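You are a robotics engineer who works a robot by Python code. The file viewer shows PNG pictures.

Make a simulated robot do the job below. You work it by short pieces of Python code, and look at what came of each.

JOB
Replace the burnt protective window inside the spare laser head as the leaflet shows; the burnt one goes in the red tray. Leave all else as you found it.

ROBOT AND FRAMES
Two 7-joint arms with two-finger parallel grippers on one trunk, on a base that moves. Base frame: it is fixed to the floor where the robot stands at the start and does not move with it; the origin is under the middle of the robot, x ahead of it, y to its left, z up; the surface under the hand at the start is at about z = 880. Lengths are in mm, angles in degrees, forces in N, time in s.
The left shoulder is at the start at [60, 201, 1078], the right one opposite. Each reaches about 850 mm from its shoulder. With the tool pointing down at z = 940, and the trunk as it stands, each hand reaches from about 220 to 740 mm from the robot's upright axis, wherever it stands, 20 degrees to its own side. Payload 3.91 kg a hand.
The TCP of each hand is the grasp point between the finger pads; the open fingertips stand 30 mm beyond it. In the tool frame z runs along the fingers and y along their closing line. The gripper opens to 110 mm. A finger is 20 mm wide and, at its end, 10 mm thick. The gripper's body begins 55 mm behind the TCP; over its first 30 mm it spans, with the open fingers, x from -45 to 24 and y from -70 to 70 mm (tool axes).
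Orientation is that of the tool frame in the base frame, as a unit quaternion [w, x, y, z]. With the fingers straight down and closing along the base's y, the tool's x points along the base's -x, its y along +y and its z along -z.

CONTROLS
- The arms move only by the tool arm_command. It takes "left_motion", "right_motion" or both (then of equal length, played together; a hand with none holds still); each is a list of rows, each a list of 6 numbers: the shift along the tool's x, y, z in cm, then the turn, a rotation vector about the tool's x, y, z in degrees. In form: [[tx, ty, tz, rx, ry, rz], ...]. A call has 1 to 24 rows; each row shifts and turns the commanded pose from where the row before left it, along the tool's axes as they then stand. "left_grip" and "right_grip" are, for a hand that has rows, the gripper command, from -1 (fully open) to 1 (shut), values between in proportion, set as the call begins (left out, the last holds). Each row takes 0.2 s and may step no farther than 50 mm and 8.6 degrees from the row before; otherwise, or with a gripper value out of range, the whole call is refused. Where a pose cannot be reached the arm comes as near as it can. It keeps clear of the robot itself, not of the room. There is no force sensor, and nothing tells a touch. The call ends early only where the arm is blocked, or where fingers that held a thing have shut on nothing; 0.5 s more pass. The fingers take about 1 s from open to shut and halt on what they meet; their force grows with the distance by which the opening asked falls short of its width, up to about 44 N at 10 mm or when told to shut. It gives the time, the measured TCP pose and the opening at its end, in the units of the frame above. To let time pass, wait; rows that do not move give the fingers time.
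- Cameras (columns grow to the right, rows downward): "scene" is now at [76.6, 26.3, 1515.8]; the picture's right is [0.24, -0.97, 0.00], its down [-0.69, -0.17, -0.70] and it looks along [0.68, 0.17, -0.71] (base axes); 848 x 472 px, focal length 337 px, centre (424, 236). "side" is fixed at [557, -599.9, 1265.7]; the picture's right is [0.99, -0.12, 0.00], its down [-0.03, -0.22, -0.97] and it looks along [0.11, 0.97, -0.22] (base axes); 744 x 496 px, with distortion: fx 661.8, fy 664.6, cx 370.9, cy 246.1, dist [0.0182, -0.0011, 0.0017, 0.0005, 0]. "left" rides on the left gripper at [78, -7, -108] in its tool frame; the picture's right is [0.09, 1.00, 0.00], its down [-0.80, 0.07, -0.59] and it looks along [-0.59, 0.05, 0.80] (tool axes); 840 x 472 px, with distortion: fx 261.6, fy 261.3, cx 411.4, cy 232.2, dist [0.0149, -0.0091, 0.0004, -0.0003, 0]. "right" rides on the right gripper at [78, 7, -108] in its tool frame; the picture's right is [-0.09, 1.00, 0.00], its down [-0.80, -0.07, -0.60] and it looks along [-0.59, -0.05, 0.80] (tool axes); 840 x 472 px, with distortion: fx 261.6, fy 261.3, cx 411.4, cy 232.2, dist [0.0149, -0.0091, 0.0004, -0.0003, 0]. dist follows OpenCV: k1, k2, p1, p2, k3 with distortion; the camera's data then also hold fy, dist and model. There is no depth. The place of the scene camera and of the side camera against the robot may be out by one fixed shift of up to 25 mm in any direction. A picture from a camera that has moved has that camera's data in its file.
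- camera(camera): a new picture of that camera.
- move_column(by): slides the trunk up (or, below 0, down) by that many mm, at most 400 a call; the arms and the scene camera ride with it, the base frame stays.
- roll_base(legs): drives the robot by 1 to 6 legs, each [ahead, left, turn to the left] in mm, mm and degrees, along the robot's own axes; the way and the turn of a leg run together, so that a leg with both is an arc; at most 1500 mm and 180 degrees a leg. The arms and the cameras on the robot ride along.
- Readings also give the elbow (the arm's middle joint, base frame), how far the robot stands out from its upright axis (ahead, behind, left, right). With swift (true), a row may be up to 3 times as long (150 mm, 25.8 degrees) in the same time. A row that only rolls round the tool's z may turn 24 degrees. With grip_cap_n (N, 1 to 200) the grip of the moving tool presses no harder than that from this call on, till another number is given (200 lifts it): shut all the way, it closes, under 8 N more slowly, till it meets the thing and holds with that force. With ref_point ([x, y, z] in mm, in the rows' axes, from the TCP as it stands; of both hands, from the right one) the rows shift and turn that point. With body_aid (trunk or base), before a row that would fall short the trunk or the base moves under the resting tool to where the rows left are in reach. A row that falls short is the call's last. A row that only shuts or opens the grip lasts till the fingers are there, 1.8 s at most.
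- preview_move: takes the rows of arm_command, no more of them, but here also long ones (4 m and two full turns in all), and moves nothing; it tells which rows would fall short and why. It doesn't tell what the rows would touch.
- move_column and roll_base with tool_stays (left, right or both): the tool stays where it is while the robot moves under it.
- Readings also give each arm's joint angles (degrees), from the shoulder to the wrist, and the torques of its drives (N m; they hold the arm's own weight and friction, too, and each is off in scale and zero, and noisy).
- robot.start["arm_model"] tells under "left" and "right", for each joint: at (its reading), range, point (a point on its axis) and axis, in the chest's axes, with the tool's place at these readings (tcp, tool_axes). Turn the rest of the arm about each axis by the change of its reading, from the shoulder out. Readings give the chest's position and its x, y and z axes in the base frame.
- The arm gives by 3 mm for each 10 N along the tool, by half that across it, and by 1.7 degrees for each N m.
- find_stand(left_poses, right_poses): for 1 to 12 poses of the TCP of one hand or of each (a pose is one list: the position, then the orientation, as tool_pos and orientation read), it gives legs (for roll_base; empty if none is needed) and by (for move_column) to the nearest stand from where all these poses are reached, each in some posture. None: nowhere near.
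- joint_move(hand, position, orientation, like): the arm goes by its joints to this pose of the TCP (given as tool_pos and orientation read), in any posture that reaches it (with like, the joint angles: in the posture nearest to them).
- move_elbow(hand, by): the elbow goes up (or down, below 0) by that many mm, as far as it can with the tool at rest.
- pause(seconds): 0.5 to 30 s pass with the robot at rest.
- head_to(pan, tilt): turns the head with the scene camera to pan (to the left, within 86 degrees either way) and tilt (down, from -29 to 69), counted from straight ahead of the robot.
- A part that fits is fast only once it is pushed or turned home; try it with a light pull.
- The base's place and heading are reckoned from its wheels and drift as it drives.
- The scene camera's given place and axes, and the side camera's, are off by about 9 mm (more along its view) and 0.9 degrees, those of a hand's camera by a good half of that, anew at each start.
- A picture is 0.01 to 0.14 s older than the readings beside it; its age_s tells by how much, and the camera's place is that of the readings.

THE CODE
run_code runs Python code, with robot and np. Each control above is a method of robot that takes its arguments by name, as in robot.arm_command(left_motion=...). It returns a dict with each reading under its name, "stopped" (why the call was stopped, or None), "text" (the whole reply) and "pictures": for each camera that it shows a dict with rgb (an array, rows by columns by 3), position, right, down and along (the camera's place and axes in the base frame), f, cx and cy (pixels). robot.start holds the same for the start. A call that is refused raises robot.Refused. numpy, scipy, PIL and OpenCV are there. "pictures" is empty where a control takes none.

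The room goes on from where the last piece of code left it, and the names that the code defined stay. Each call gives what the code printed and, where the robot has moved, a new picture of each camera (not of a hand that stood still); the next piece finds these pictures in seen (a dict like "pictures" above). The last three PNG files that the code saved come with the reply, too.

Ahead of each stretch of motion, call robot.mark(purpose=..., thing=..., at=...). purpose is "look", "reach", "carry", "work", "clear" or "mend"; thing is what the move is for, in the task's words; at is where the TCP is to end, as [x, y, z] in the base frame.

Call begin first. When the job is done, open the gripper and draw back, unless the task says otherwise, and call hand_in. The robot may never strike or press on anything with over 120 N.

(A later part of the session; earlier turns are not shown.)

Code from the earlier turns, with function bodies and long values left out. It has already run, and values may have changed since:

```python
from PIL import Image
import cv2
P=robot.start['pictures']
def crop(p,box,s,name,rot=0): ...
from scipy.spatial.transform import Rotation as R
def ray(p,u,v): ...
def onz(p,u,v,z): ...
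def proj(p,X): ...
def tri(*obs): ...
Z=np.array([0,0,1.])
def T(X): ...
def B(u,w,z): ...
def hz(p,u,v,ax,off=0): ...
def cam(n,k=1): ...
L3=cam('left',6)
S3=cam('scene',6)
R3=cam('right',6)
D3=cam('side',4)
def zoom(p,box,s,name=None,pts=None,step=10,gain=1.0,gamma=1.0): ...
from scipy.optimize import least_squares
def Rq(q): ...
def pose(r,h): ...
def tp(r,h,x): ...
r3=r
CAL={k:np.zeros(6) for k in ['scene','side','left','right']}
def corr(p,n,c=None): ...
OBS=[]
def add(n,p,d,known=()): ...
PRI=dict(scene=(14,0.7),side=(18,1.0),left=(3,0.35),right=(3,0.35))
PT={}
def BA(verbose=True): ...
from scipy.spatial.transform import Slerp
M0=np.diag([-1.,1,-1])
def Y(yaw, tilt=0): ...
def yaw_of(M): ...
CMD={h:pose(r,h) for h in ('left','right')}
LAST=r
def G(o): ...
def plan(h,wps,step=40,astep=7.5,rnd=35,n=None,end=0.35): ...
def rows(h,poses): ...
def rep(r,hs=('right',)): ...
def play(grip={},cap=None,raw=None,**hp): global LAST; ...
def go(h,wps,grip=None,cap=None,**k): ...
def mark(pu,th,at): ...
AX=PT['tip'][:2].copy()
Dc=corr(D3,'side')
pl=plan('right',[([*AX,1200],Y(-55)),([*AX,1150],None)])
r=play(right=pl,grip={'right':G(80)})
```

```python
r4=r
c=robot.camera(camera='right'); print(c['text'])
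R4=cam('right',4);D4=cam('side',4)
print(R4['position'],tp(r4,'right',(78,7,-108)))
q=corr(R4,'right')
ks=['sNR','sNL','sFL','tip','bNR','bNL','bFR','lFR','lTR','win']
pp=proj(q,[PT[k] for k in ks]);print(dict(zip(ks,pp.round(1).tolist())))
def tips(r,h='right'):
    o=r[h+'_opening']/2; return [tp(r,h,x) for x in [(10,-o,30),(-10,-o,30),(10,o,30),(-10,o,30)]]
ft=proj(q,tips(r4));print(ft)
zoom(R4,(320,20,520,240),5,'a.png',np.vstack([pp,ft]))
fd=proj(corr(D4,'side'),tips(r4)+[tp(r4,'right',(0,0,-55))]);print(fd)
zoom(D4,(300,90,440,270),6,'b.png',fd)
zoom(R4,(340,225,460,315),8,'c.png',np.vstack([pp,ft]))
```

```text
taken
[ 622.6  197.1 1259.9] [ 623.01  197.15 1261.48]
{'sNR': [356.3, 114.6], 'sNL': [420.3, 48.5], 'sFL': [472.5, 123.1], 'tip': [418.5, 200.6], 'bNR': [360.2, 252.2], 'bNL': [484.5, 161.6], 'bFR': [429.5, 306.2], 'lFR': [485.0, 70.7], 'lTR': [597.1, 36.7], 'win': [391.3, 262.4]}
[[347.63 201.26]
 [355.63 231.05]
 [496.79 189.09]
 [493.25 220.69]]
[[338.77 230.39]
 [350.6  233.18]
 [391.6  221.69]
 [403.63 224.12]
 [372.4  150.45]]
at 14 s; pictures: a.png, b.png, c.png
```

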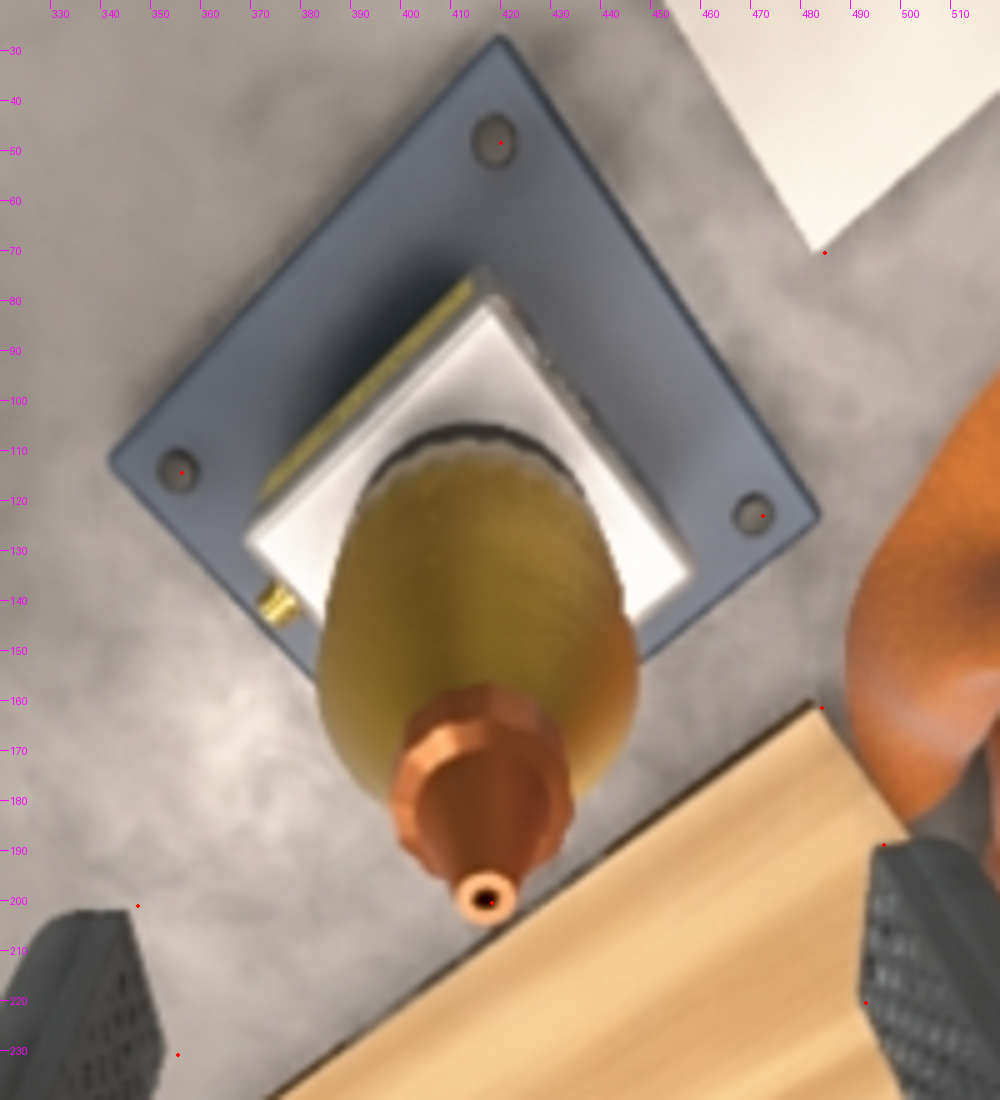

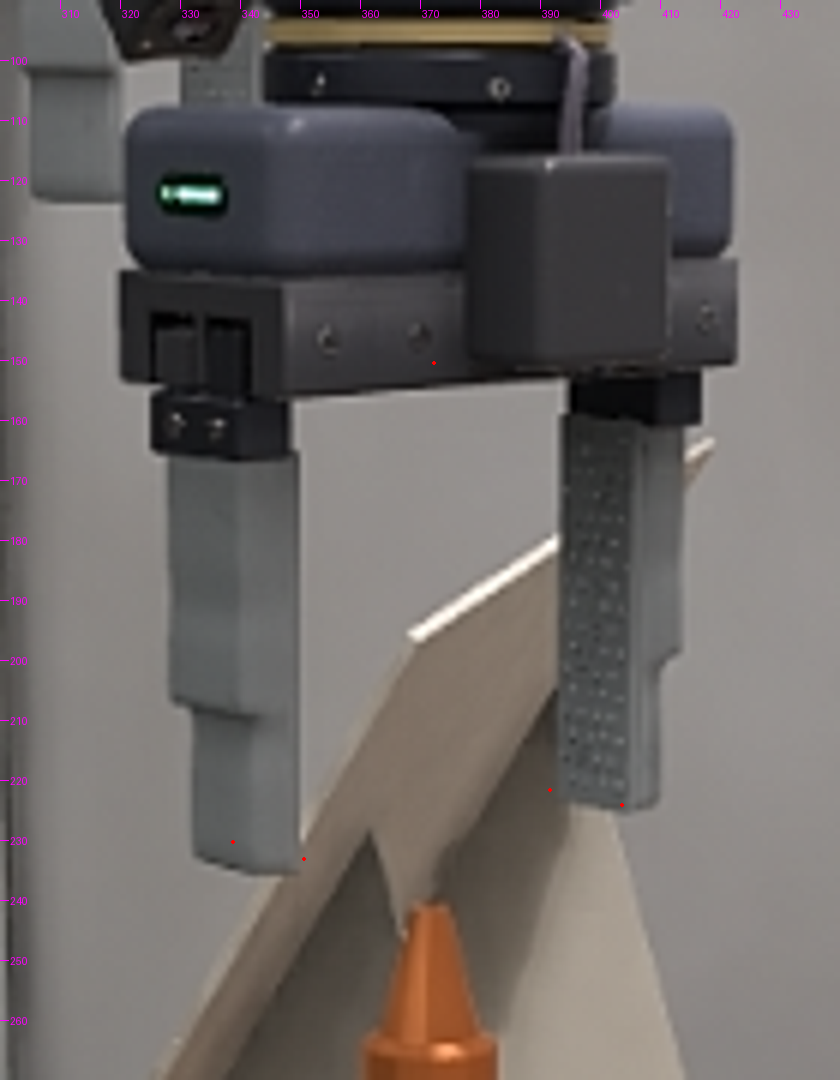

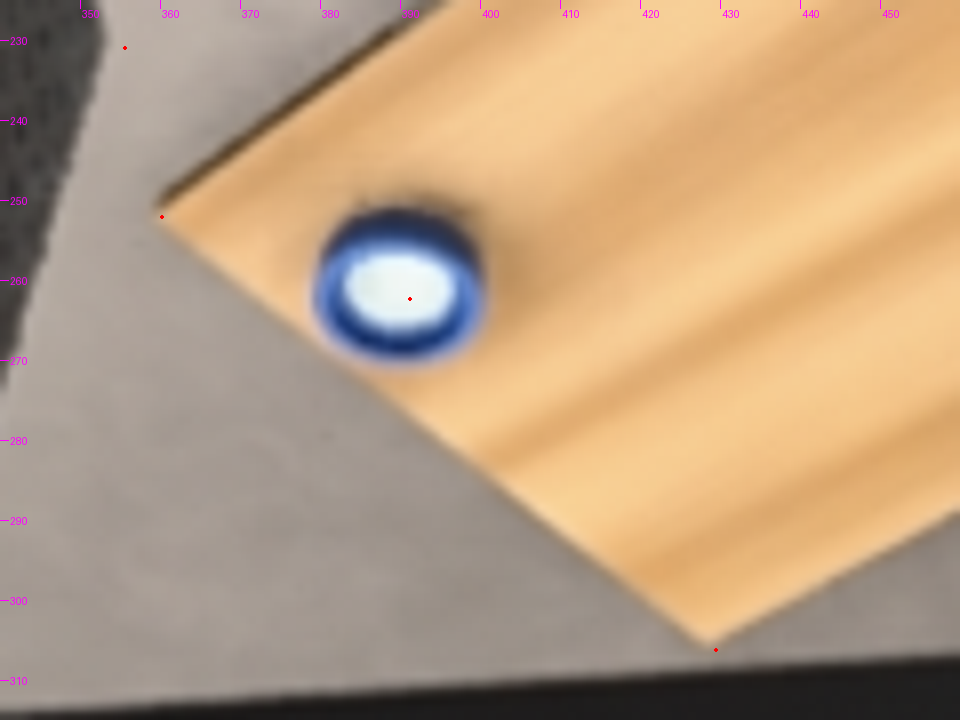

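```python
print(seen['right']['position'],r4['pictures'].keys(), R3['position']-tp(r3,'right',(78,7,-108)))
t4=tips(r4)
add('right',R4,dict(sNR=(355.6,114.4),sNL=(418.9,48.4),sFL=(470.9,122.9),tip=(417.2,199.8),bNR=(358.8,251.3),bNL=(483.2,161.0),bFR=(428.4,305.8),lFR=(483.0,70.6),win=(390,262.3)),list(zip(t4,[(345.6,202.0),(353.1,230.0),(495.0,189.0),(491.7,219.5)])))
add('side',D4,{},[(t4[1],(350.2,234.7)),(t4[2],(392.6,223.0)),(t4[3],(404.2,224.8))])
BA()
```

```text
[ 622.6  197.1 1259.9] dict_keys([]) [-1.18  0.71  0.1 ]
scene [11.78 -7.47  7.52 -0.19 -0.55 -0.6 ] [2.36 2.35 2.18 0.19 0.18 0.14]
side [14.56 -4.71 13.47  0.14  0.23 -0.19] [1.52 1.57 2.25 0.11 0.11 0.1 ]
left [ 2.43  0.38  4.12  0.12  0.21 -0.01] [0.64 0.66 1.44 0.16 0.11 0.14]
right [-5.2  -4.85 10.51  0.5   0.1   0.16] [0.35 0.32 0.57 0.1  0.09 0.11]
bFL [965.    59.79 891.94] [879.5 401.6 891.9] [1.18 1.09 1.3 ]
bFR [ 877.82 -183.28  891.93] [885.2 143.5 891.9] [1.39 1.43 1.33]
bNL [775.58 124.92 891.8 ] [679.3 394.6 891.8] [0.66 0.7  1.22]
bNR [ 690.04 -116.94  892.12] [686.1 138.1 892.1] [0.85 1.16 1.32]
lFR [706.71 210.22 887.37] [584.4 449.5 887.4] [0.96 0.67 2.76]
lTL [ 808.44  621.03 1145.65] [ 532.2  869.5 1145.7] [1.56 2.47 1.31]
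lTR [ 668.37  222.76 1146.23] [ 544.1  447.5 1146.2] [0.61 0.78 0.71]
sFL [724.95 158.38 905.59] [620.  407.7 905.6] [0.57 0.6  1.05]
sFR [691.74  63.03 905.56] [623.2 306.7 905.6] [0.64 0.77 1.06]
sNL [629.9  191.12 905.58] [519.6 404.2 905.6] [0.55 0.6  1.07]
sNR [596.46  96.13 905.61] [522.4 303.5 905.6] [0.53 0.62 1.03]
tip [ 660.93  127.24 1109.27] [ 571.4  355.6 1109.3] [0.31 0.39 0.57]
win [ 744.56 -100.2   905.9 ] [731.  173.3 905.9] [1.3  1.54 2.43]
right {'sNR': (0.2, -0.2), 'sNL': (-0.1, -0.0), 'sFR': (0.1, 0.1), 'tip': (-0.1, -0.0), 'bNR': (-0.3, -0.2), 'bNL': (-0.3, -0.3), 'bFL': (-0.2, 0.4), 'bFR': (-0.1, -0.3), 'lFR': (-0.1, -0.1), 'win': (0.0, -0.2), 'lTR': (0.0, -0.2)}
right known [[-0.5, -1.7], [0.0, 0.4], [-1.8, -0.3], [-3.4, 0.9]]
scene {'sNR': (0.0, -0.3), 'sNL': (0.3, -0.2), 'sFR': (0.1, 0.0), 'sFL': (0.1, 0.1), 'tip': (-0.4, -0.0), 'bNR': (-0.1, 0.4), 'bFR': (-0.1, 0.1), 'bFL': (-0.3, -0.1), 'lFR': (0.3, -0.0), 'lTR': (0.2, -0.0), 'lTL': (-0.2, 0.0), 'win': (0.1, 0.0)}
side {'sNR': (0.2, 0.2), 'sFR': (0.0, -0.1), 'sFL': (-0.2, 0.1), 'tip': (-0.1, 0.2), 'lTR': (0.2, -0.0), 'lTL': (0.1, -0.1), 'bNL': (-0.1, -0.2), 'bFL': (-0.1, 0.1)}
side known [[-0.6, -0.3], [-0.3, -0.3], [0.1, 0.1], [-0.3, 0.2], [-0.4, 0.3], [0.5, 0.2]]
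left {'sNR': (-0.1, 0.1), 'tip': (-0.3, 0.3), 'bNR': (0.4, -0.4), 'lTL': (-0.1, -0.1)}
left known [[0.1, -0.5], [0.3, 0.4]]
right {'sNR': (-0.2, -0.1), 'sNL': (0.1, -0.2), 'sFL': (0.3, 0.1), 'tip': (-0.1, -0.1), 'bNR': (0.3, 0.6), 'bNL': (0.3, 0.2), 'bFR': (0.1, 0.3), 'lFR': (0.1, -0.1), 'win': (0.1, 0.1)}
right known [[1.0, -0.9], [1.5, 0.9], [0.3, -0.0], [0.2, 1.0]]
side known [[1.0, -0.4], [-0.2, -0.5], [0.3, 0.2]]
at 14 s; pictures: none, as the robot has not moved
```

```python
AX=PT['tip'][:2].copy()
def now(h='right'):
    p=robot.camera(camera=h)['pictures'][h]
    return p['position']-pose(LAST,h)[1]@np.array([78,7 if h=='right' else -7,-108])
r=go('right',[([AX[0],AX[1]-2.0,1062],None)],step=30)
print(now())
D5=cam('side',3)
zoom(D5,(300,190,440,380),5,'a.png',proj(corr(D5,'side'),tips(r)))
```

```text
right t 15.0 pos [ 659.9  125.5 1061.2] err [-1.03  0.26 -0.8 ] yaw -55.1 rot err [-0.2   0.11 -0.13] open 79.7 
   j [-50.2, 50.0, -28.7, 82.3, 4.6, 61.7, 61.5] tq [-4.14, -15.99, 0.24, -5.85, 0.08, 0.03, -0.04] elbow [387.2, 94.8, 1413.9] chest z 1143.7 stopped None
[ 657.85  126.32 1062.77]
at 15 s; pictures: scene, right, side, a.png
```

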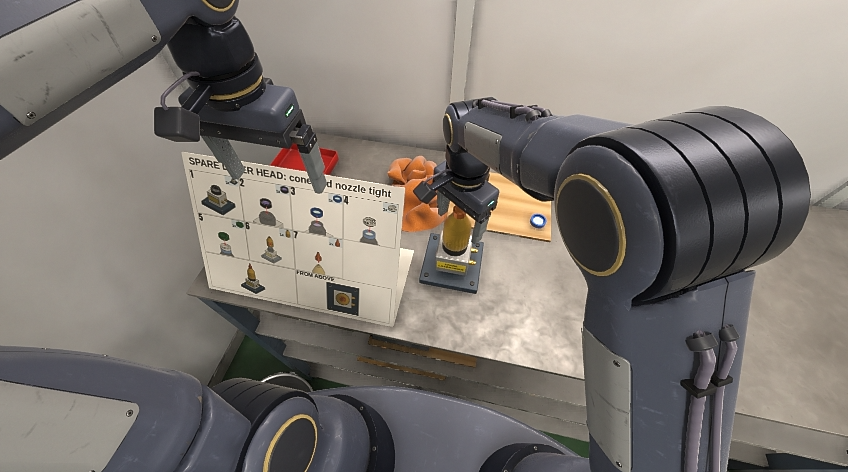

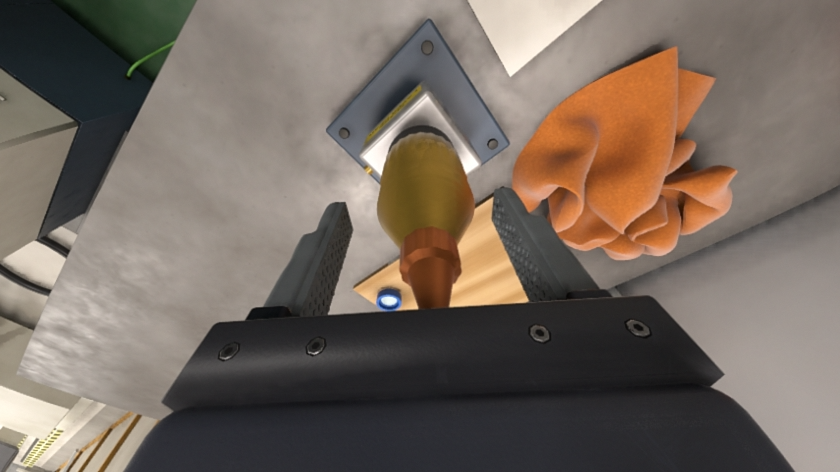

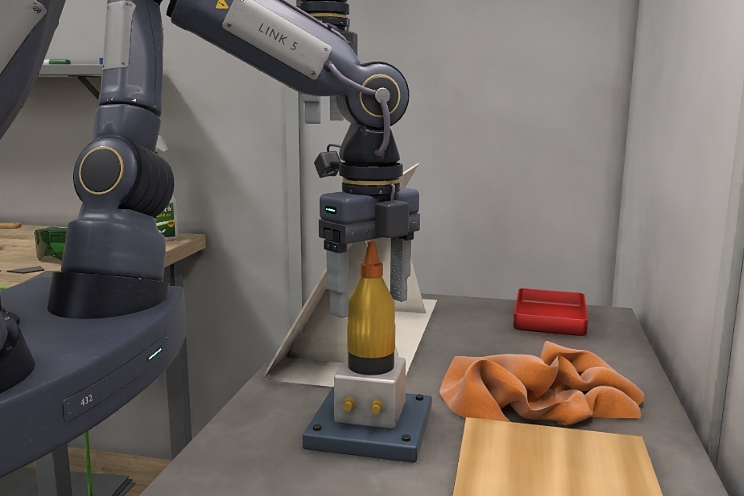

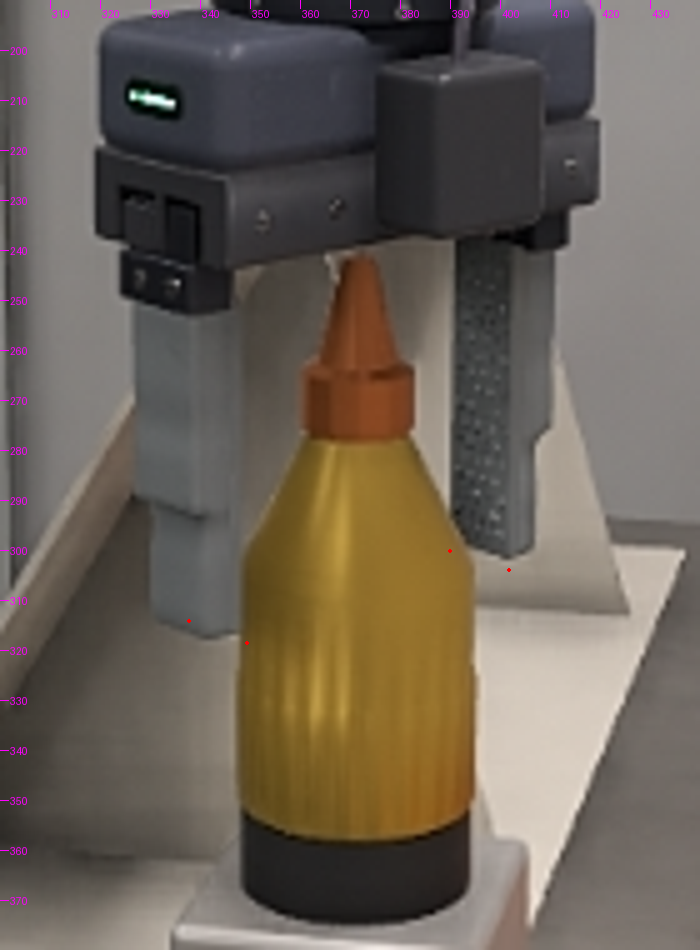

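```python
R5=cam('right',4); r5=r
MNT={}
for h,s in (('right',1),('left',-1)):
    Ms=[pose(rr,h)[1].T@np.stack([p['right'],p['down'],p['along']],1) for rr,p in ([(robot.start,P[h]),(r3,R3 if h=='right' else L3)]+([(r4,R4),(r5,R5)] if h=='right' else []))]
    MNT[h]=(np.array([78,7*s,-108.]),R.from_matrix(Ms).mean().as_matrix())
def handcam(h,ps,p=None,c=None):
    q=dict(P[h] if p is None else p); t,M=ps
    q['position']=t+M@MNT[h][0]; q['right'],q['down'],q['along']=(M@MNT[h][1]).T
    return corr(q,h,c)
def screw(p,q,X,rad=8.0):
    # centroid of the grey head on the blue plate, in the plane of the plate
    c=np.array(X,float)
    for it in range(3):
        g=np.arange(-rad,rad+.01,.25); xx,yy=np.meshgrid(g,g); rr=np.hypot(xx,yy)
        uv=proj(q,np.stack([xx.ravel()+c[0],yy.ravel()+c[1],np.full(xx.size,c[2])],1)).reshape(*xx.shape,2).astype(np.float32)-0.5
        a=cv2.remap(p['rgb'].astype(np.float32),uv[...,0],uv[...,1],cv2.INTER_LINEAR)
        b=(a[...,2]-a[...,0])/(a.sum(2)+1); bg=np.median(b[(rr>rad-1.5)&(rr<rad)]); fg=np.percentile(b[rr<5],15)
        w=np.clip(((bg-b)/(bg-fg)-0.25)/0.5,0,1)*(rr<rad-1)
        c[:2]+=[(w*xx).sum()/w.sum(),(w*yy).sum()/w.sum()]
    return tuple(proj(q,c))
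FT=lambda o:[(9.4,-o/2,29.7),(-9.4,-o/2,29.7),(9.4,o/2,29.7),(-9.4,o/2,29.7)]
POSES={'R3':('right',pose(r3,'right')),'L3':('left',pose(r3,'left')),'R4':('right',(np.array([661.66,126.33,1150]),Y(-55))),'R5':('right',CMD['right'])}
V=[] # cam, pose key or pic, {landmark:uv}, [(pose key, tool point, uv)]
def meta(p): return {k:v for k,v in p.items() if k!='rgb'}
def autoscrews(p,q,ks): return {k:screw(p,q,PT[k]) for k in ks}
f110,f80=FT(110.1),FT(79.7)
d=dict(OBS[0][2]); d.update(autoscrews(R3,corr(R3,'right'),['sNR','sNL','sFR'])); V.append(('right','R3',d,[('R3',a,b[1]) for a,b in zip(f110,OBS[0][3])]))
d=dict(OBS[1][2]); d.update(autoscrews(S3,corr(S3,'scene'),['sNR','sNL','sFR','sFL'])); V.append(('scene',meta(S3),d,[]))
d=dict(OBS[2][2]); d.update(sNR=(317,427.4),sFR=(406,437.7),sFL=(419.5,397.3)); k=OBS[2][3]
V.append(('side',meta(D3),d,[('R3',f110[2],k[0][1]),('R3',f110[3],k[1][1]),('R3',f110[1],k[2][1]),('L3',f110[2],k[3][1]),('L3',f110[3],k[4][1]),('L3',f110[1],k[5][1]),
   ('R4',f80[1],(350.0,234.9)),('R4',f80[2],(392.8,223.0)),('R4',f80[3],(404.0,224.8)),('R5',f80[3],(401.6,301.5))]))
d=dict(OBS[3][2]); d.update(autoscrews(L3,corr(L3,'left'),['sNR'])); V.append(('left','L3',d,[('L3',a,b[1]) for a,b in zip(f110,OBS[3][3])]))
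d=dict(OBS[4][2]); d.update(autoscrews(R4,corr(R4,'right'),['sNR','sNL','sFL'])); V.append(('right','R4',d,[('R4',a,b[1]) for a,b in zip(f80,OBS[4][3])]))
d=autoscrews(R5,corr(R5,'right'),['sNR','sNL','sFL']); print(d); V.append(('right','R5',d,[]))
PRI['left']=PRI['right']=(5,0.4)
DP={}
def adj(ps,e): return ps[0]+e[:3],R.from_rotvec(np.radians(e[3:])).as_matrix()@ps[1]
def BA(verbose=True):
    cams=list(CAL); names=sorted({k for o in V for k in o[2]}); names=[k for k in names if k in PT]; pk=list(POSES)
    x0=np.concatenate([*[CAL[c] for c in cams],*[DP.get(k,np.zeros(6)) for k in pk],*[PT[k] for k in names]]); o1=24;o2=24+6*len(pk)
    def f(x,show=False):
        C={c:x[6*i:6*i+6] for i,c in enumerate(cams)}; E={k:x[o1+6*i:o1+6*i+6] for i,k in enumerate(pk)}; X={k:x[o2+3*i:o2+3*i+3] for i,k in enumerate(names)}
        PS={k:adj(POSES[k][1],E[k]) for k in pk}; res=[]
        for c in cams: res+= [C[c][:3]/PRI[c][0],C[c][3:]/PRI[c][1]]
        for k in pk: res+=[E[k][:3]/(0.7 if k[0]=='R' else 1.5),E[k][3:]/0.15]
        for n,p,d,kn in V:
            q=handcam(n,PS[p],None,C[n]) if isinstance(p,str) else corr(p,n,C[n]); ks=[k for k in d if k in X]
            if ks:
                e=np.atleast_2d(proj(q,[X[k] for k in ks]))-np.array([d[k] for k in ks]); res.append(e.ravel()/0.4)
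                if show: print(n,{k:tuple(map(float,a.round(1))) for k,a in zip(ks,e)})
            if kn:
                e=np.atleast_2d(proj(q,[PS[k][0]+PS[k][1]@np.array(a) for k,a,b in kn]))-np.array([b for k,a,b in kn]); res.append(e.ravel()/(0.5 if n=='side' else 1.0))
                if show: print(n,'known',e.round(1).tolist())
        s=[X[k] for k in ('sNR','sNL','sFR','sFL')]; m=np.mean(s,0)
        res.append(np.array([a[2]-m[2] for a in s])/0.3); res.append((m[:2]-X['tip'][:2])/0.6); res.append((s[0]+s[3]-s[1]-s[2])/0.1)
        b=[X[k][2] for k in ('bNR','bNL','bFR','bFL')]; res.append((np.array(b)-np.mean(b))/0.6)
        return np.concatenate(res)
    s=least_squares(f,x0,loss='soft_l1',f_scale=2.0)
    sd=np.sqrt(np.diag(np.linalg.inv(s.jac.T@s.jac)))
    for i,c in enumerate(cams): CAL[c]=s.x[6*i:6*i+6]; print(c,CAL[c],sd[6*i:6*i+6])
    for i,k in enumerate(pk): DP[k]=s.x[o1+6*i:o1+6*i+6]; print(k,DP[k])
    for i,k in enumerate(names): PT[k]=s.x[o2+3*i:o2+3*i+3]; print(k,PT[k],sd[o2+3*i:o2+3*i+3])
    if verbose: f(s.x,True)
BA()
def circ(c,rad,n=60): a=np.linspace(0,2*np.pi,n,endpoint=False); return np.stack([c[0]+rad*np.cos(a),c[1]+rad*np.sin(a),np.full(n,c[2])],1)
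AX=PT['tip'][:2].copy(); zt=PT['tip'][2]
q=handcam('right',adj(POSES['R5'][1],DP['R5']))
zoom(R5,(320,100,530,320),5,'a.png',proj(q,np.vstack([circ([*AX,zt-72.3],26.8),circ([*AX,zt-148],27)])))
```

```text
{'sNR': (np.float64(344.2545825170291), np.float64(133.62685400367437)), 'sNL': (np.float64(427.5032482700996), np.float64(47.94952944555067)), 'sFL': (np.float64(492.7073566405352), np.float64(144.3763400011486))}
scene [12.58 -6.38  9.27 -0.12 -0.5  -0.49] [2.34 2.16 2.34 0.18 0.19 0.16]
side [14.71 -2.11 10.1   0.2   0.26 -0.23] [1.99 2.   2.88 0.14 0.15 0.12]
left [1.69 0.88 3.66 0.09 0.32 0.02] [0.83 0.77 1.48 0.21 0.21 0.19]
right [-5.21 -6.13 10.32  0.31 -0.02  0.2 ] [0.51 0.46 0.57 0.16 0.16 0.14]
R3 [ 0.18  0.35 -1.31  0.05 -0.04 -0.02]
L3 [ 0.38 -1.42 -0.67  0.03  0.   -0.01]
R4 [ 0.4   1.03  1.46  0.08 -0.05  0.01]
R5 [-0.79 -1.1   0.1  -0.12  0.19 -0.01]
bFL [965.86  57.41 890.31] [1.6  1.44 1.42]
bFR [ 878.4  -185.8   890.16] [1.84 1.73 1.52]
bNL [776.46 123.3  889.89] [0.94 1.03 1.3 ]
bNR [ 690.25 -118.52  890.38] [1.16 1.37 1.49]
lFR [708.23 209.05 883.68] [1.1  1.   2.45]
lTL [ 808.74  618.15 1145.22] [1.77 2.73 1.52]
lTR [ 668.49  220.88 1144.9 ] [0.7  0.93 0.78]
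sFL [726.04 156.73 902.4 ] [0.79 0.86 1.12]
sFR [692.3   61.2  902.32] [0.8  0.86 1.11]
sNL [630.91 190.09 902.41] [0.73 0.84 1.12]
sNR [597.18  94.55 902.34] [0.73 0.82 1.11]
tip [ 661.28  125.83 1107.67] [0.55 0.66 0.7 ]
win [ 744.97 -102.24  904.  ] [1.52 1.61 2.34]
right {'sNR': (0.0, -0.1), 'sNL': (-0.1, -0.0), 'sFR': (-0.1, -0.2), 'tip': (-0.0, 0.2), 'bNR': (-0.1, -0.1), 'bNL': (-0.0, -0.1), 'bFL': (0.0, 0.7), 'bFR': (-0.0, -0.0), 'lFR': (0.1, 0.0), 'win': (0.1, 0.0), 'lTR': (0.2, -0.1)}
right known [[0.7, -0.4], [0.7, 0.1], [0.5, 0.9], [-0.9, 0.5]]
scene {'sNR': (0.0, -0.0), 'sNL': (-0.0, -0.1), 'sFR': (0.3, -0.3), 'sFL': (-0.1, 0.1), 'tip': (-0.5, -0.0), 'bNR': (-0.1, 0.3), 'bFR': (-0.1, 0.0), 'bFL': (-0.2, -0.1), 'lFR': (0.1, 0.2), 'lTR': (0.4, 0.0), 'lTL': (-0.0, -0.0), 'win': (0.2, -0.0)}
side {'sNR': (0.7, 0.0), 'sFR': (0.1, -0.2), 'sFL': (0.2, 0.0), 'tip': (-0.1, 0.3), 'lTR': (0.1, 0.1), 'lTL': (0.1, -0.1), 'bNL': (-0.0, -0.2), 'bFL': (-0.2, 0.2)}
side known [[0.4, -0.4], [-0.7, -0.3], [0.0, -0.0], [0.2, -0.1], [-0.7, 0.1], [0.3, -0.2], [0.4, -0.1], [-0.5, 0.0], [-0.3, 0.6], [-0.4, 0.1]]
left {'sNR': (0.1, -0.0), 'tip': (-0.3, 0.3), 'bNR': (0.2, -0.2), 'lTL': (-0.0, -0.1)}
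left known [[0.2, 0.3], [0.2, -0.4]]
right {'sNR': (-0.2, -0.2), 'sNL': (0.1, -0.2), 'sFL': (0.0, -0.2), 'tip': (0.0, -0.0), 'bNR': (0.2, 0.4), 'bNL': (0.0, 0.1), 'bFR': (-0.0, 0.1), 'lFR': (0.0, 0.0), 'win': (0.0, -0.1)}
right known [[1.0, -0.4], [1.1, -0.6], [-1.1, 0.6], [-1.0, -0.5]]
right {'sNR': (-0.3, -0.1), 'sNL': (-0.1, 0.1), 'sFL': (-0.1, -0.1)}
at 15 s; pictures: a.png
```

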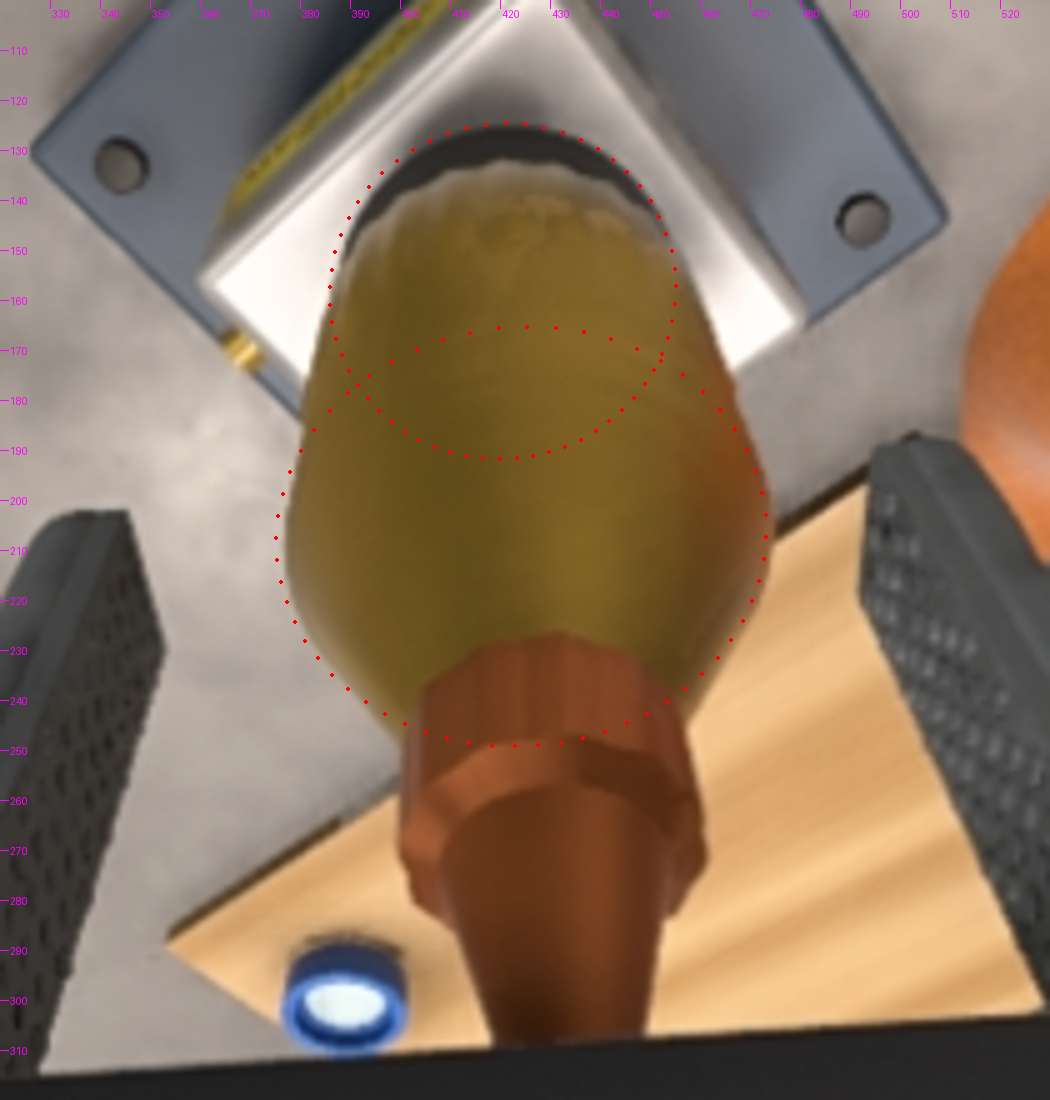

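```python
AX=np.array([661.6,126.2]); ZC=1056.5
r=go('right',[([*AX,ZC],None)],n=1)
def grip(h,g,cap=None): return play(grip={h:g},cap=cap,**{h:[CMD[h]]})
r=grip('right',1.0)
R6=cam('right',3);D6=cam('side',3)
mark('work','cone',[*AX,ZC+2])
r=play(right=[(np.array([*AX,ZC]),Y(a)) for a in (-48,-35)])
R7=cam('right',3);D7=cam('side',3)
def side_by(ims,name):
    w=sum(i.width for i in ims);o=Image.new('RGB',(w,max(i.height for i in ims)));x=0
    for i in ims:o.paste(i,(x,0));x+=i.width
    o.save(name)
side_by([zoom(p,(295,270,440,470),4) for p in (D6,D7)],'a.png')
side_by([zoom(p,(350,100,510,320),4) for p in (R6,R7)],'b.png')
```

```text
right t 15.7 pos [ 660.5  128.2 1057.7] err [-1.1  2.   1.2] yaw -55.1 rot err [-0.2   0.11 -0.13] open 79.7 
   j [-50.2, 50.5, -28.6, 82.5, 4.7, 61.0, 61.6] tq [-3.4, -15.67, 0.19, -6.27, 0.1, 0.19, -0.09] elbow [386.5, 95.1, 1414.9] chest z 1143.7 stopped None
right t 16.9 pos [ 661.3  128.5 1056.6] err [-0.3  2.3  0.1] yaw -55.1 rot err [-0.26  0.   -0.13] open 55.2 
   j [-50.2, 50.6, -28.5, 82.3, 4.7, 60.9, 61.7] tq [-3.49, -15.66, -0.01, -5.37, 0.01, 0.69, -0.08] elbow [388.4, 95.3, 1413.2] chest z 1144.1 stopped None
right t 18.2 pos [ 661.3  128.5 1056.7] err [-0.3  2.3  0.2] yaw -35.2 rot err [-0.11  0.03 -0.17] open 55.2 
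   j [-47.3, 49.5, -23.6, 82.3, 0.3, 60.8, 45.1] tq [-4.44, -19.58, 0.1, -7.83, -0.21, 0.04, -0.16] elbow [388.8, 83.6, 1415.4] chest z 1144.1 stopped None
at 18 s; pictures: scene, right, side, a.png, b.png
```

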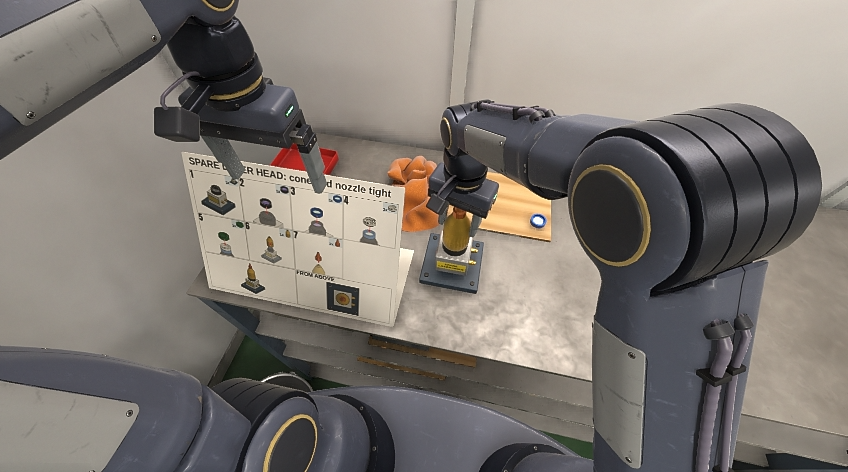

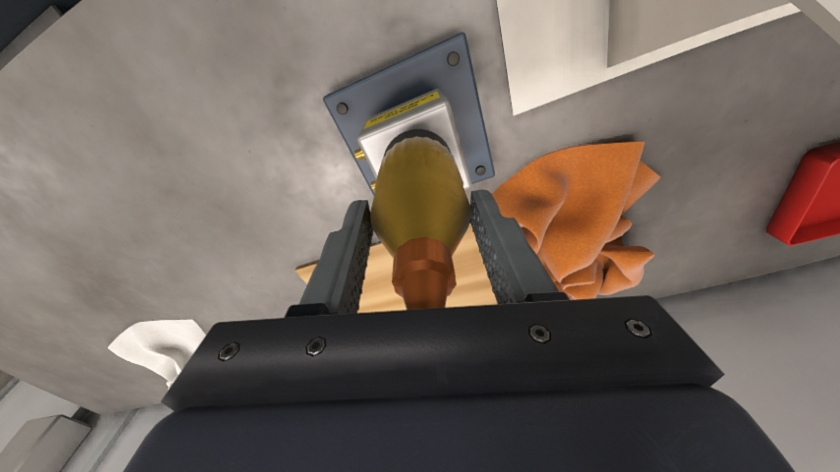

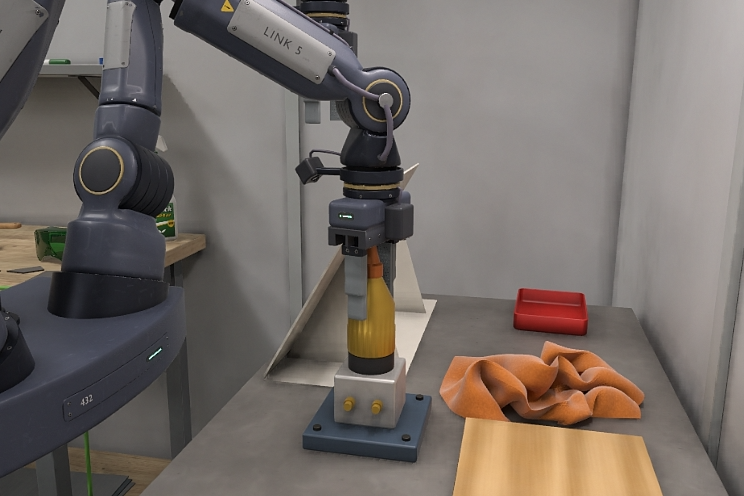

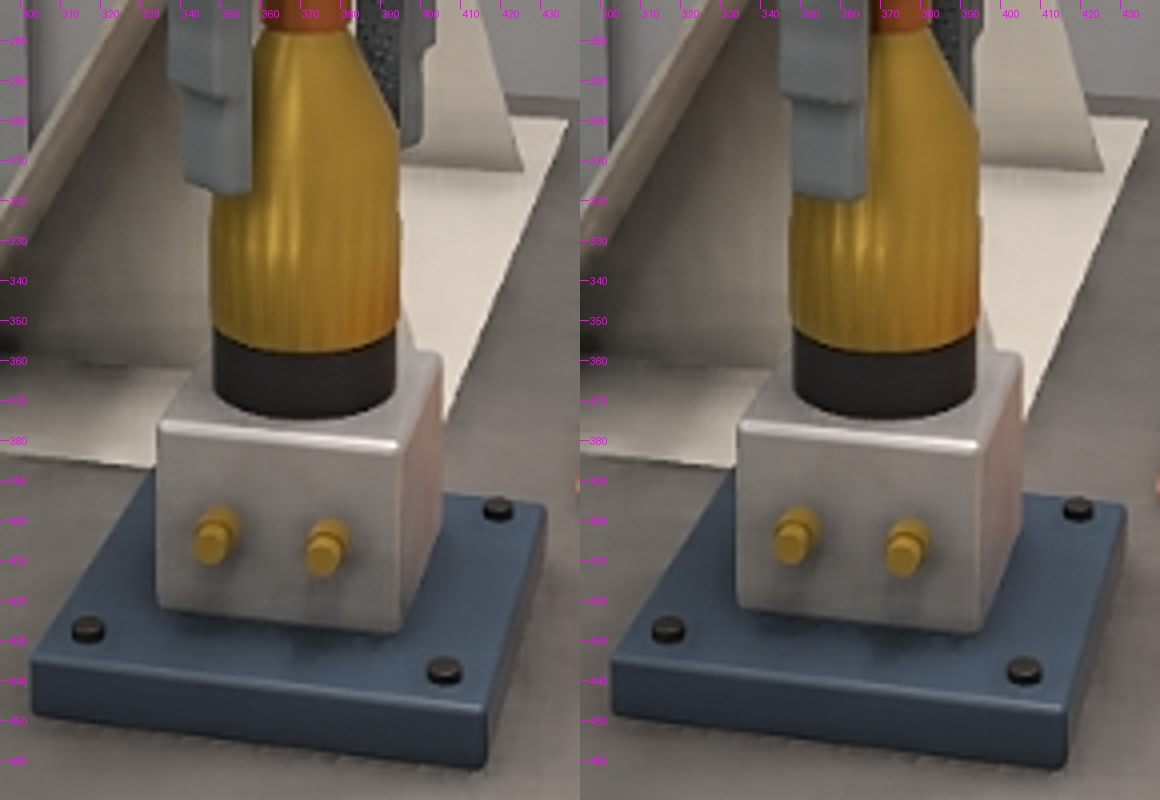

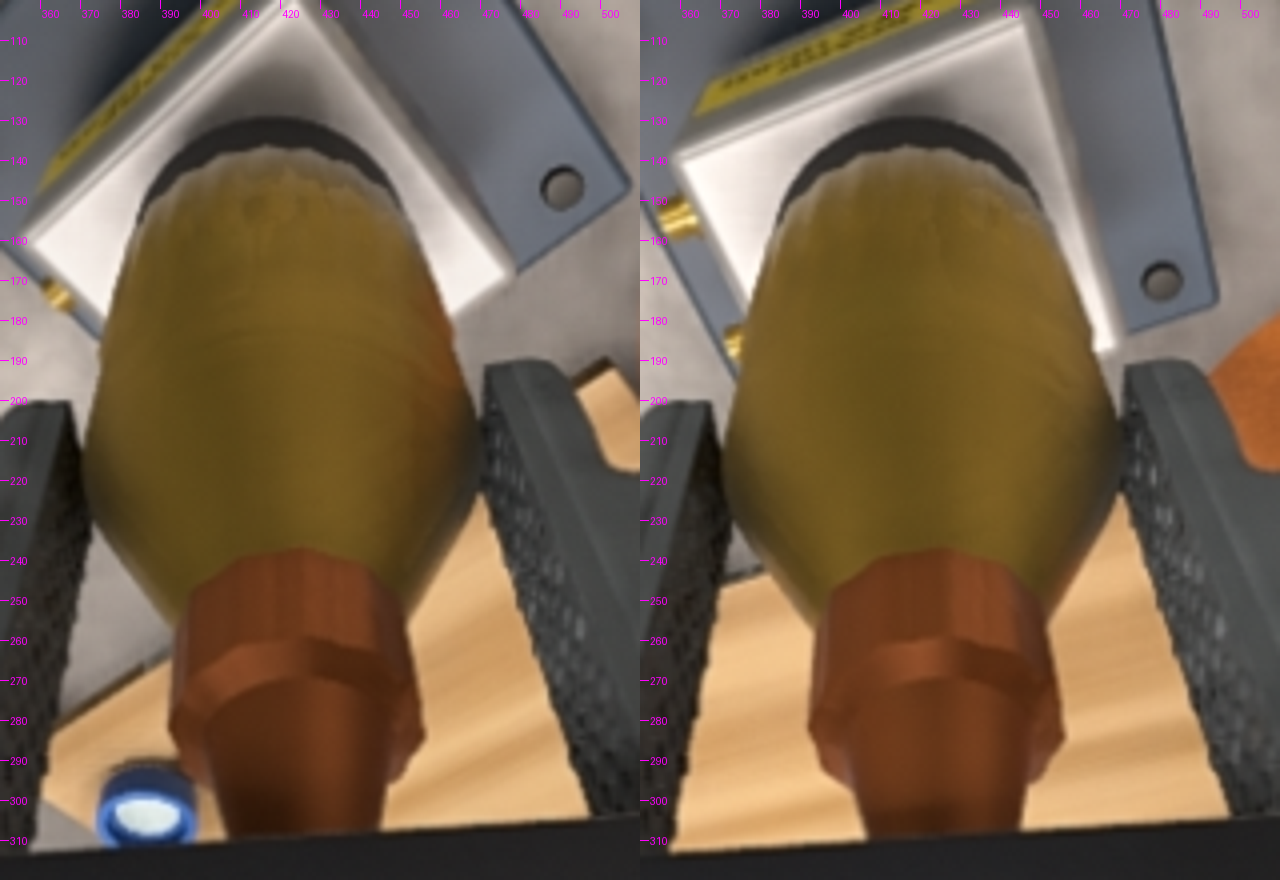

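```python
def twist(h,y0,y1,dz=0,stepdeg=20):
    n=int(np.ceil(abs(y1-y0)/stepdeg)); p=CMD[h][0].copy()
    return [(p+Z*dz*(i+1)/n,Y(y0+(y1-y0)*(i+1)/n)) for i in range(n)]
pl=twist('right',-35,175,1.5)
print(robot.preview_move(right_motion=rows('right',pl))['text'])
try: r=play(right=pl)
except robot.Refused as e:
    print(e); r=play(right=twist('right',-35,175,0))
R8=cam('right',3);D8=cam('side',3)
side_by([zoom(p,(325,240,420,400),6) for p in (D7,D8)],'a.png')
side_by([zoom(p,(350,100,510,320),4) for p in (R7,R8)],'b.png')
```

```text
every row is in reach
right t 21.0 pos [ 661.3  127.1 1057.5] err [-0.3  0.9 -0.5] yaw 175.1 rot err [ 0.11 -0.    0.07] open 55.2 
   j [-17.5, 49.5, 24.0, 82.3, -37.0, 68.6, -140.1] tq [-3.0, -20.75, 3.84, -7.66, -0.79, 0.63, -0.15] elbow [421.1, -39.0, 1376.7] chest z 1144.2 stopped None
at 21 s; pictures: scene, right, side, a.png, b.png
```

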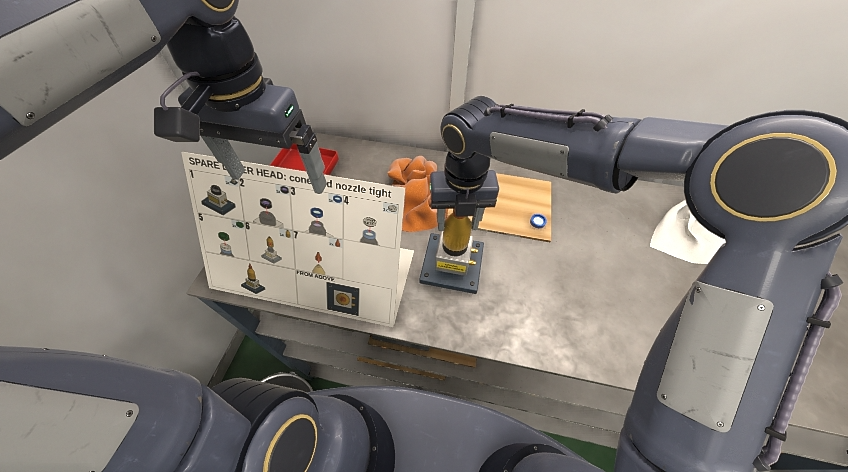

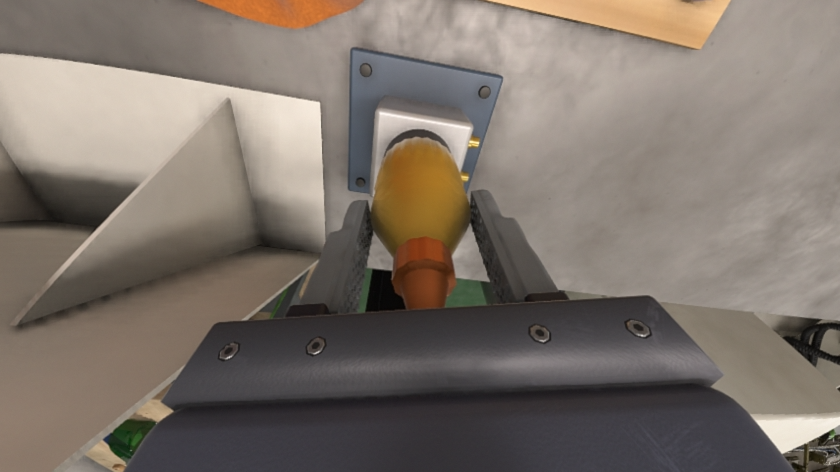

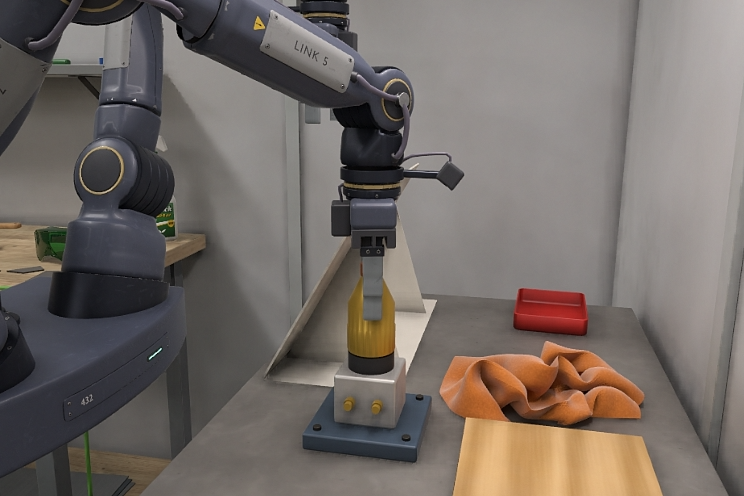

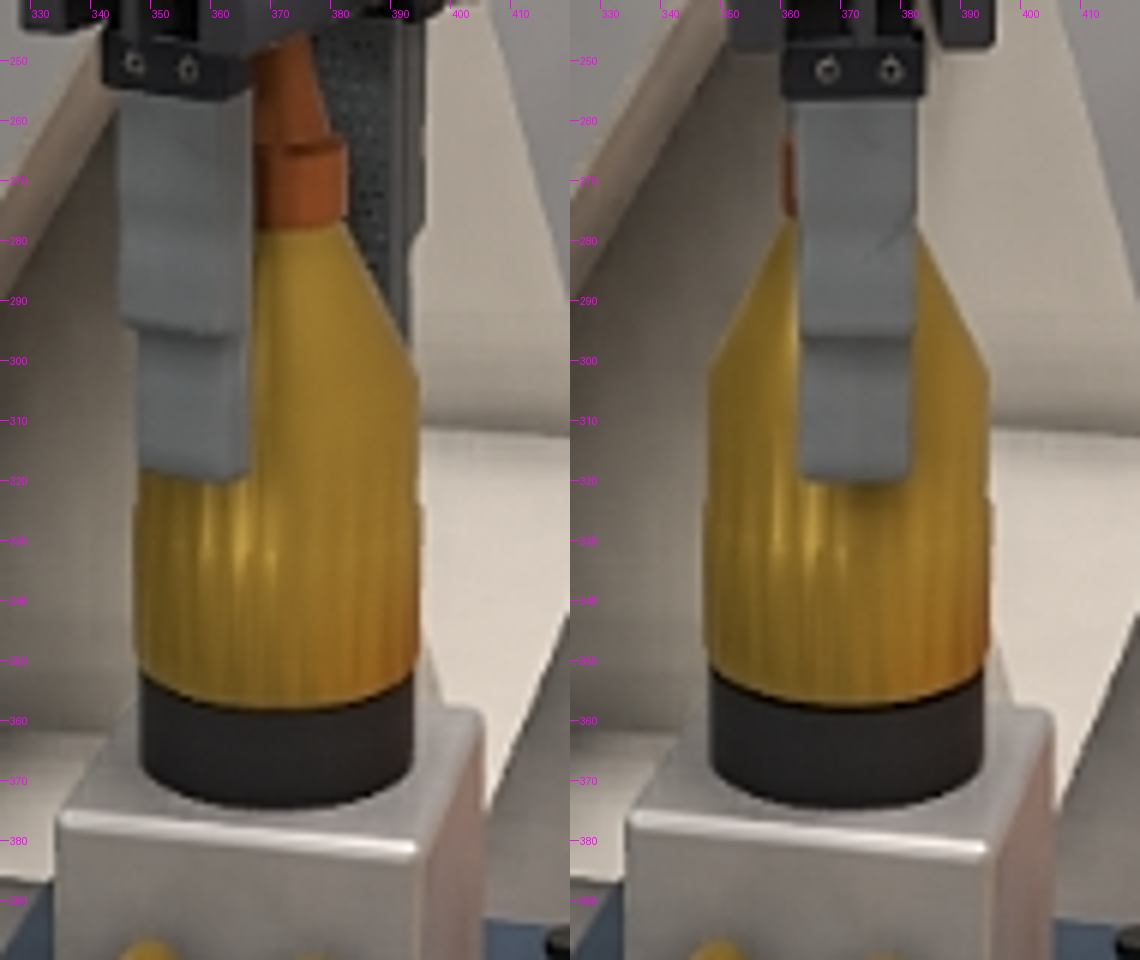

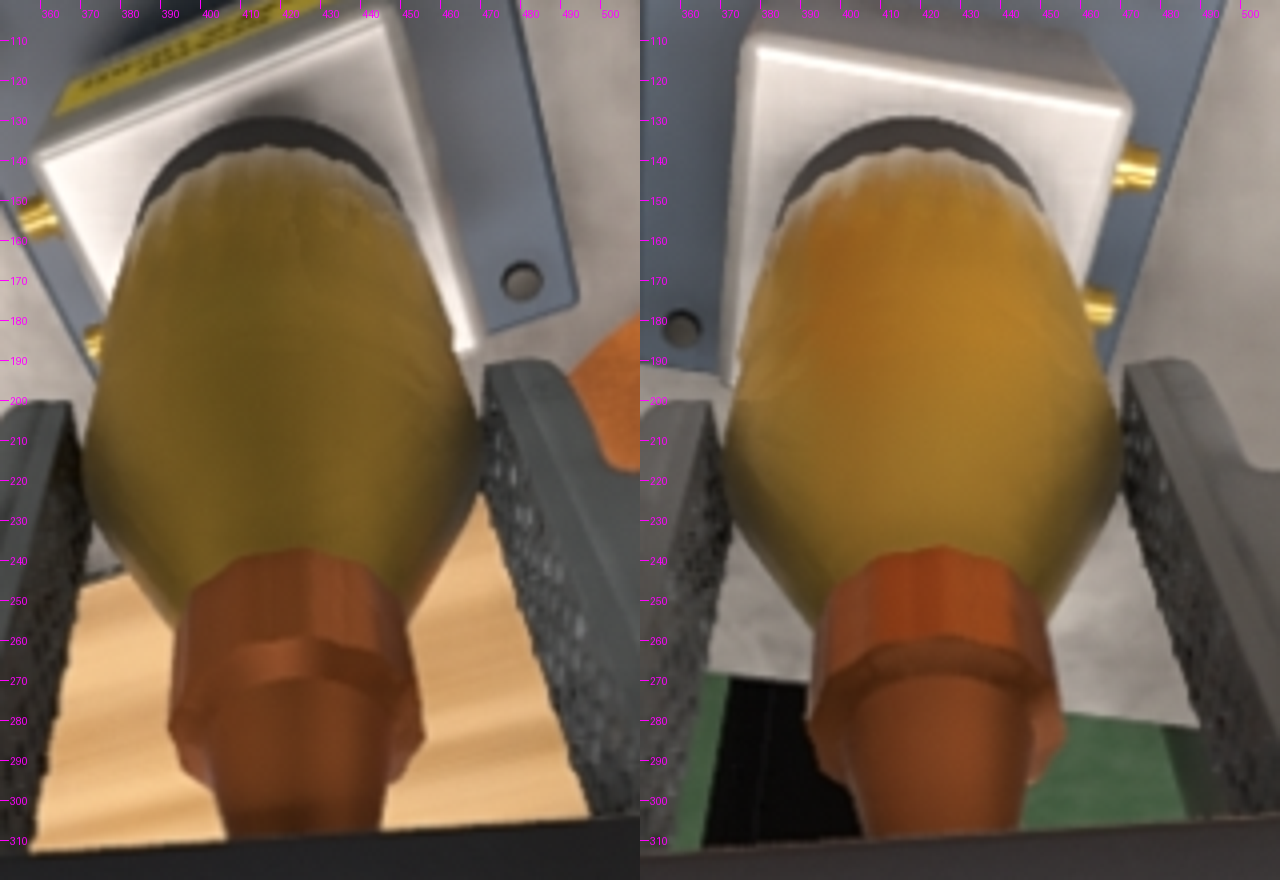

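```python
def cone_edge(p):
    a=p['rgb'][345:366,366:377,0].astype(float).mean(1); hi=a[:3].mean(); lo=a[-3:].mean()
    g=-np.diff(a); i=g.argmax(); s=slice(max(i-2,0),i+3); return 346+(g[s]*np.arange(len(g))[s]).sum()/g[s].sum()
print([cone_edge(p) for p in (D3,D6,D7,D8)])
r=go('right',[([*AX,ZC+4.5],None)],n=1)
D9=cam('side',3); print(cone_edge(D9))
side_by([zoom(p,(325,240,420,400),6) for p in (D8,D9)],'a.png')
```

```text
[np.float64(357.95676274944566), np.float64(357.945251396648), np.float64(357.8584686774942), np.float64(357.01822323462414)]
right t 21.5 pos [ 661.3  127.1 1057.5] err [-0.3  0.9 -3.5] yaw 175.3 rot err [0.12 0.11 0.3 ] open 55.2 
   j [-17.5, 49.5, 24.1, 82.3, -37.0, 68.8, -140.3] tq [-4.9, -24.04, 5.01, -9.21, -0.58, 0.47, -0.09] elbow [421.1, -39.0, 1376.7] chest z 1144.0 stopped None
357.0011376564278
at 21 s; pictures: scene, side, a.png
```

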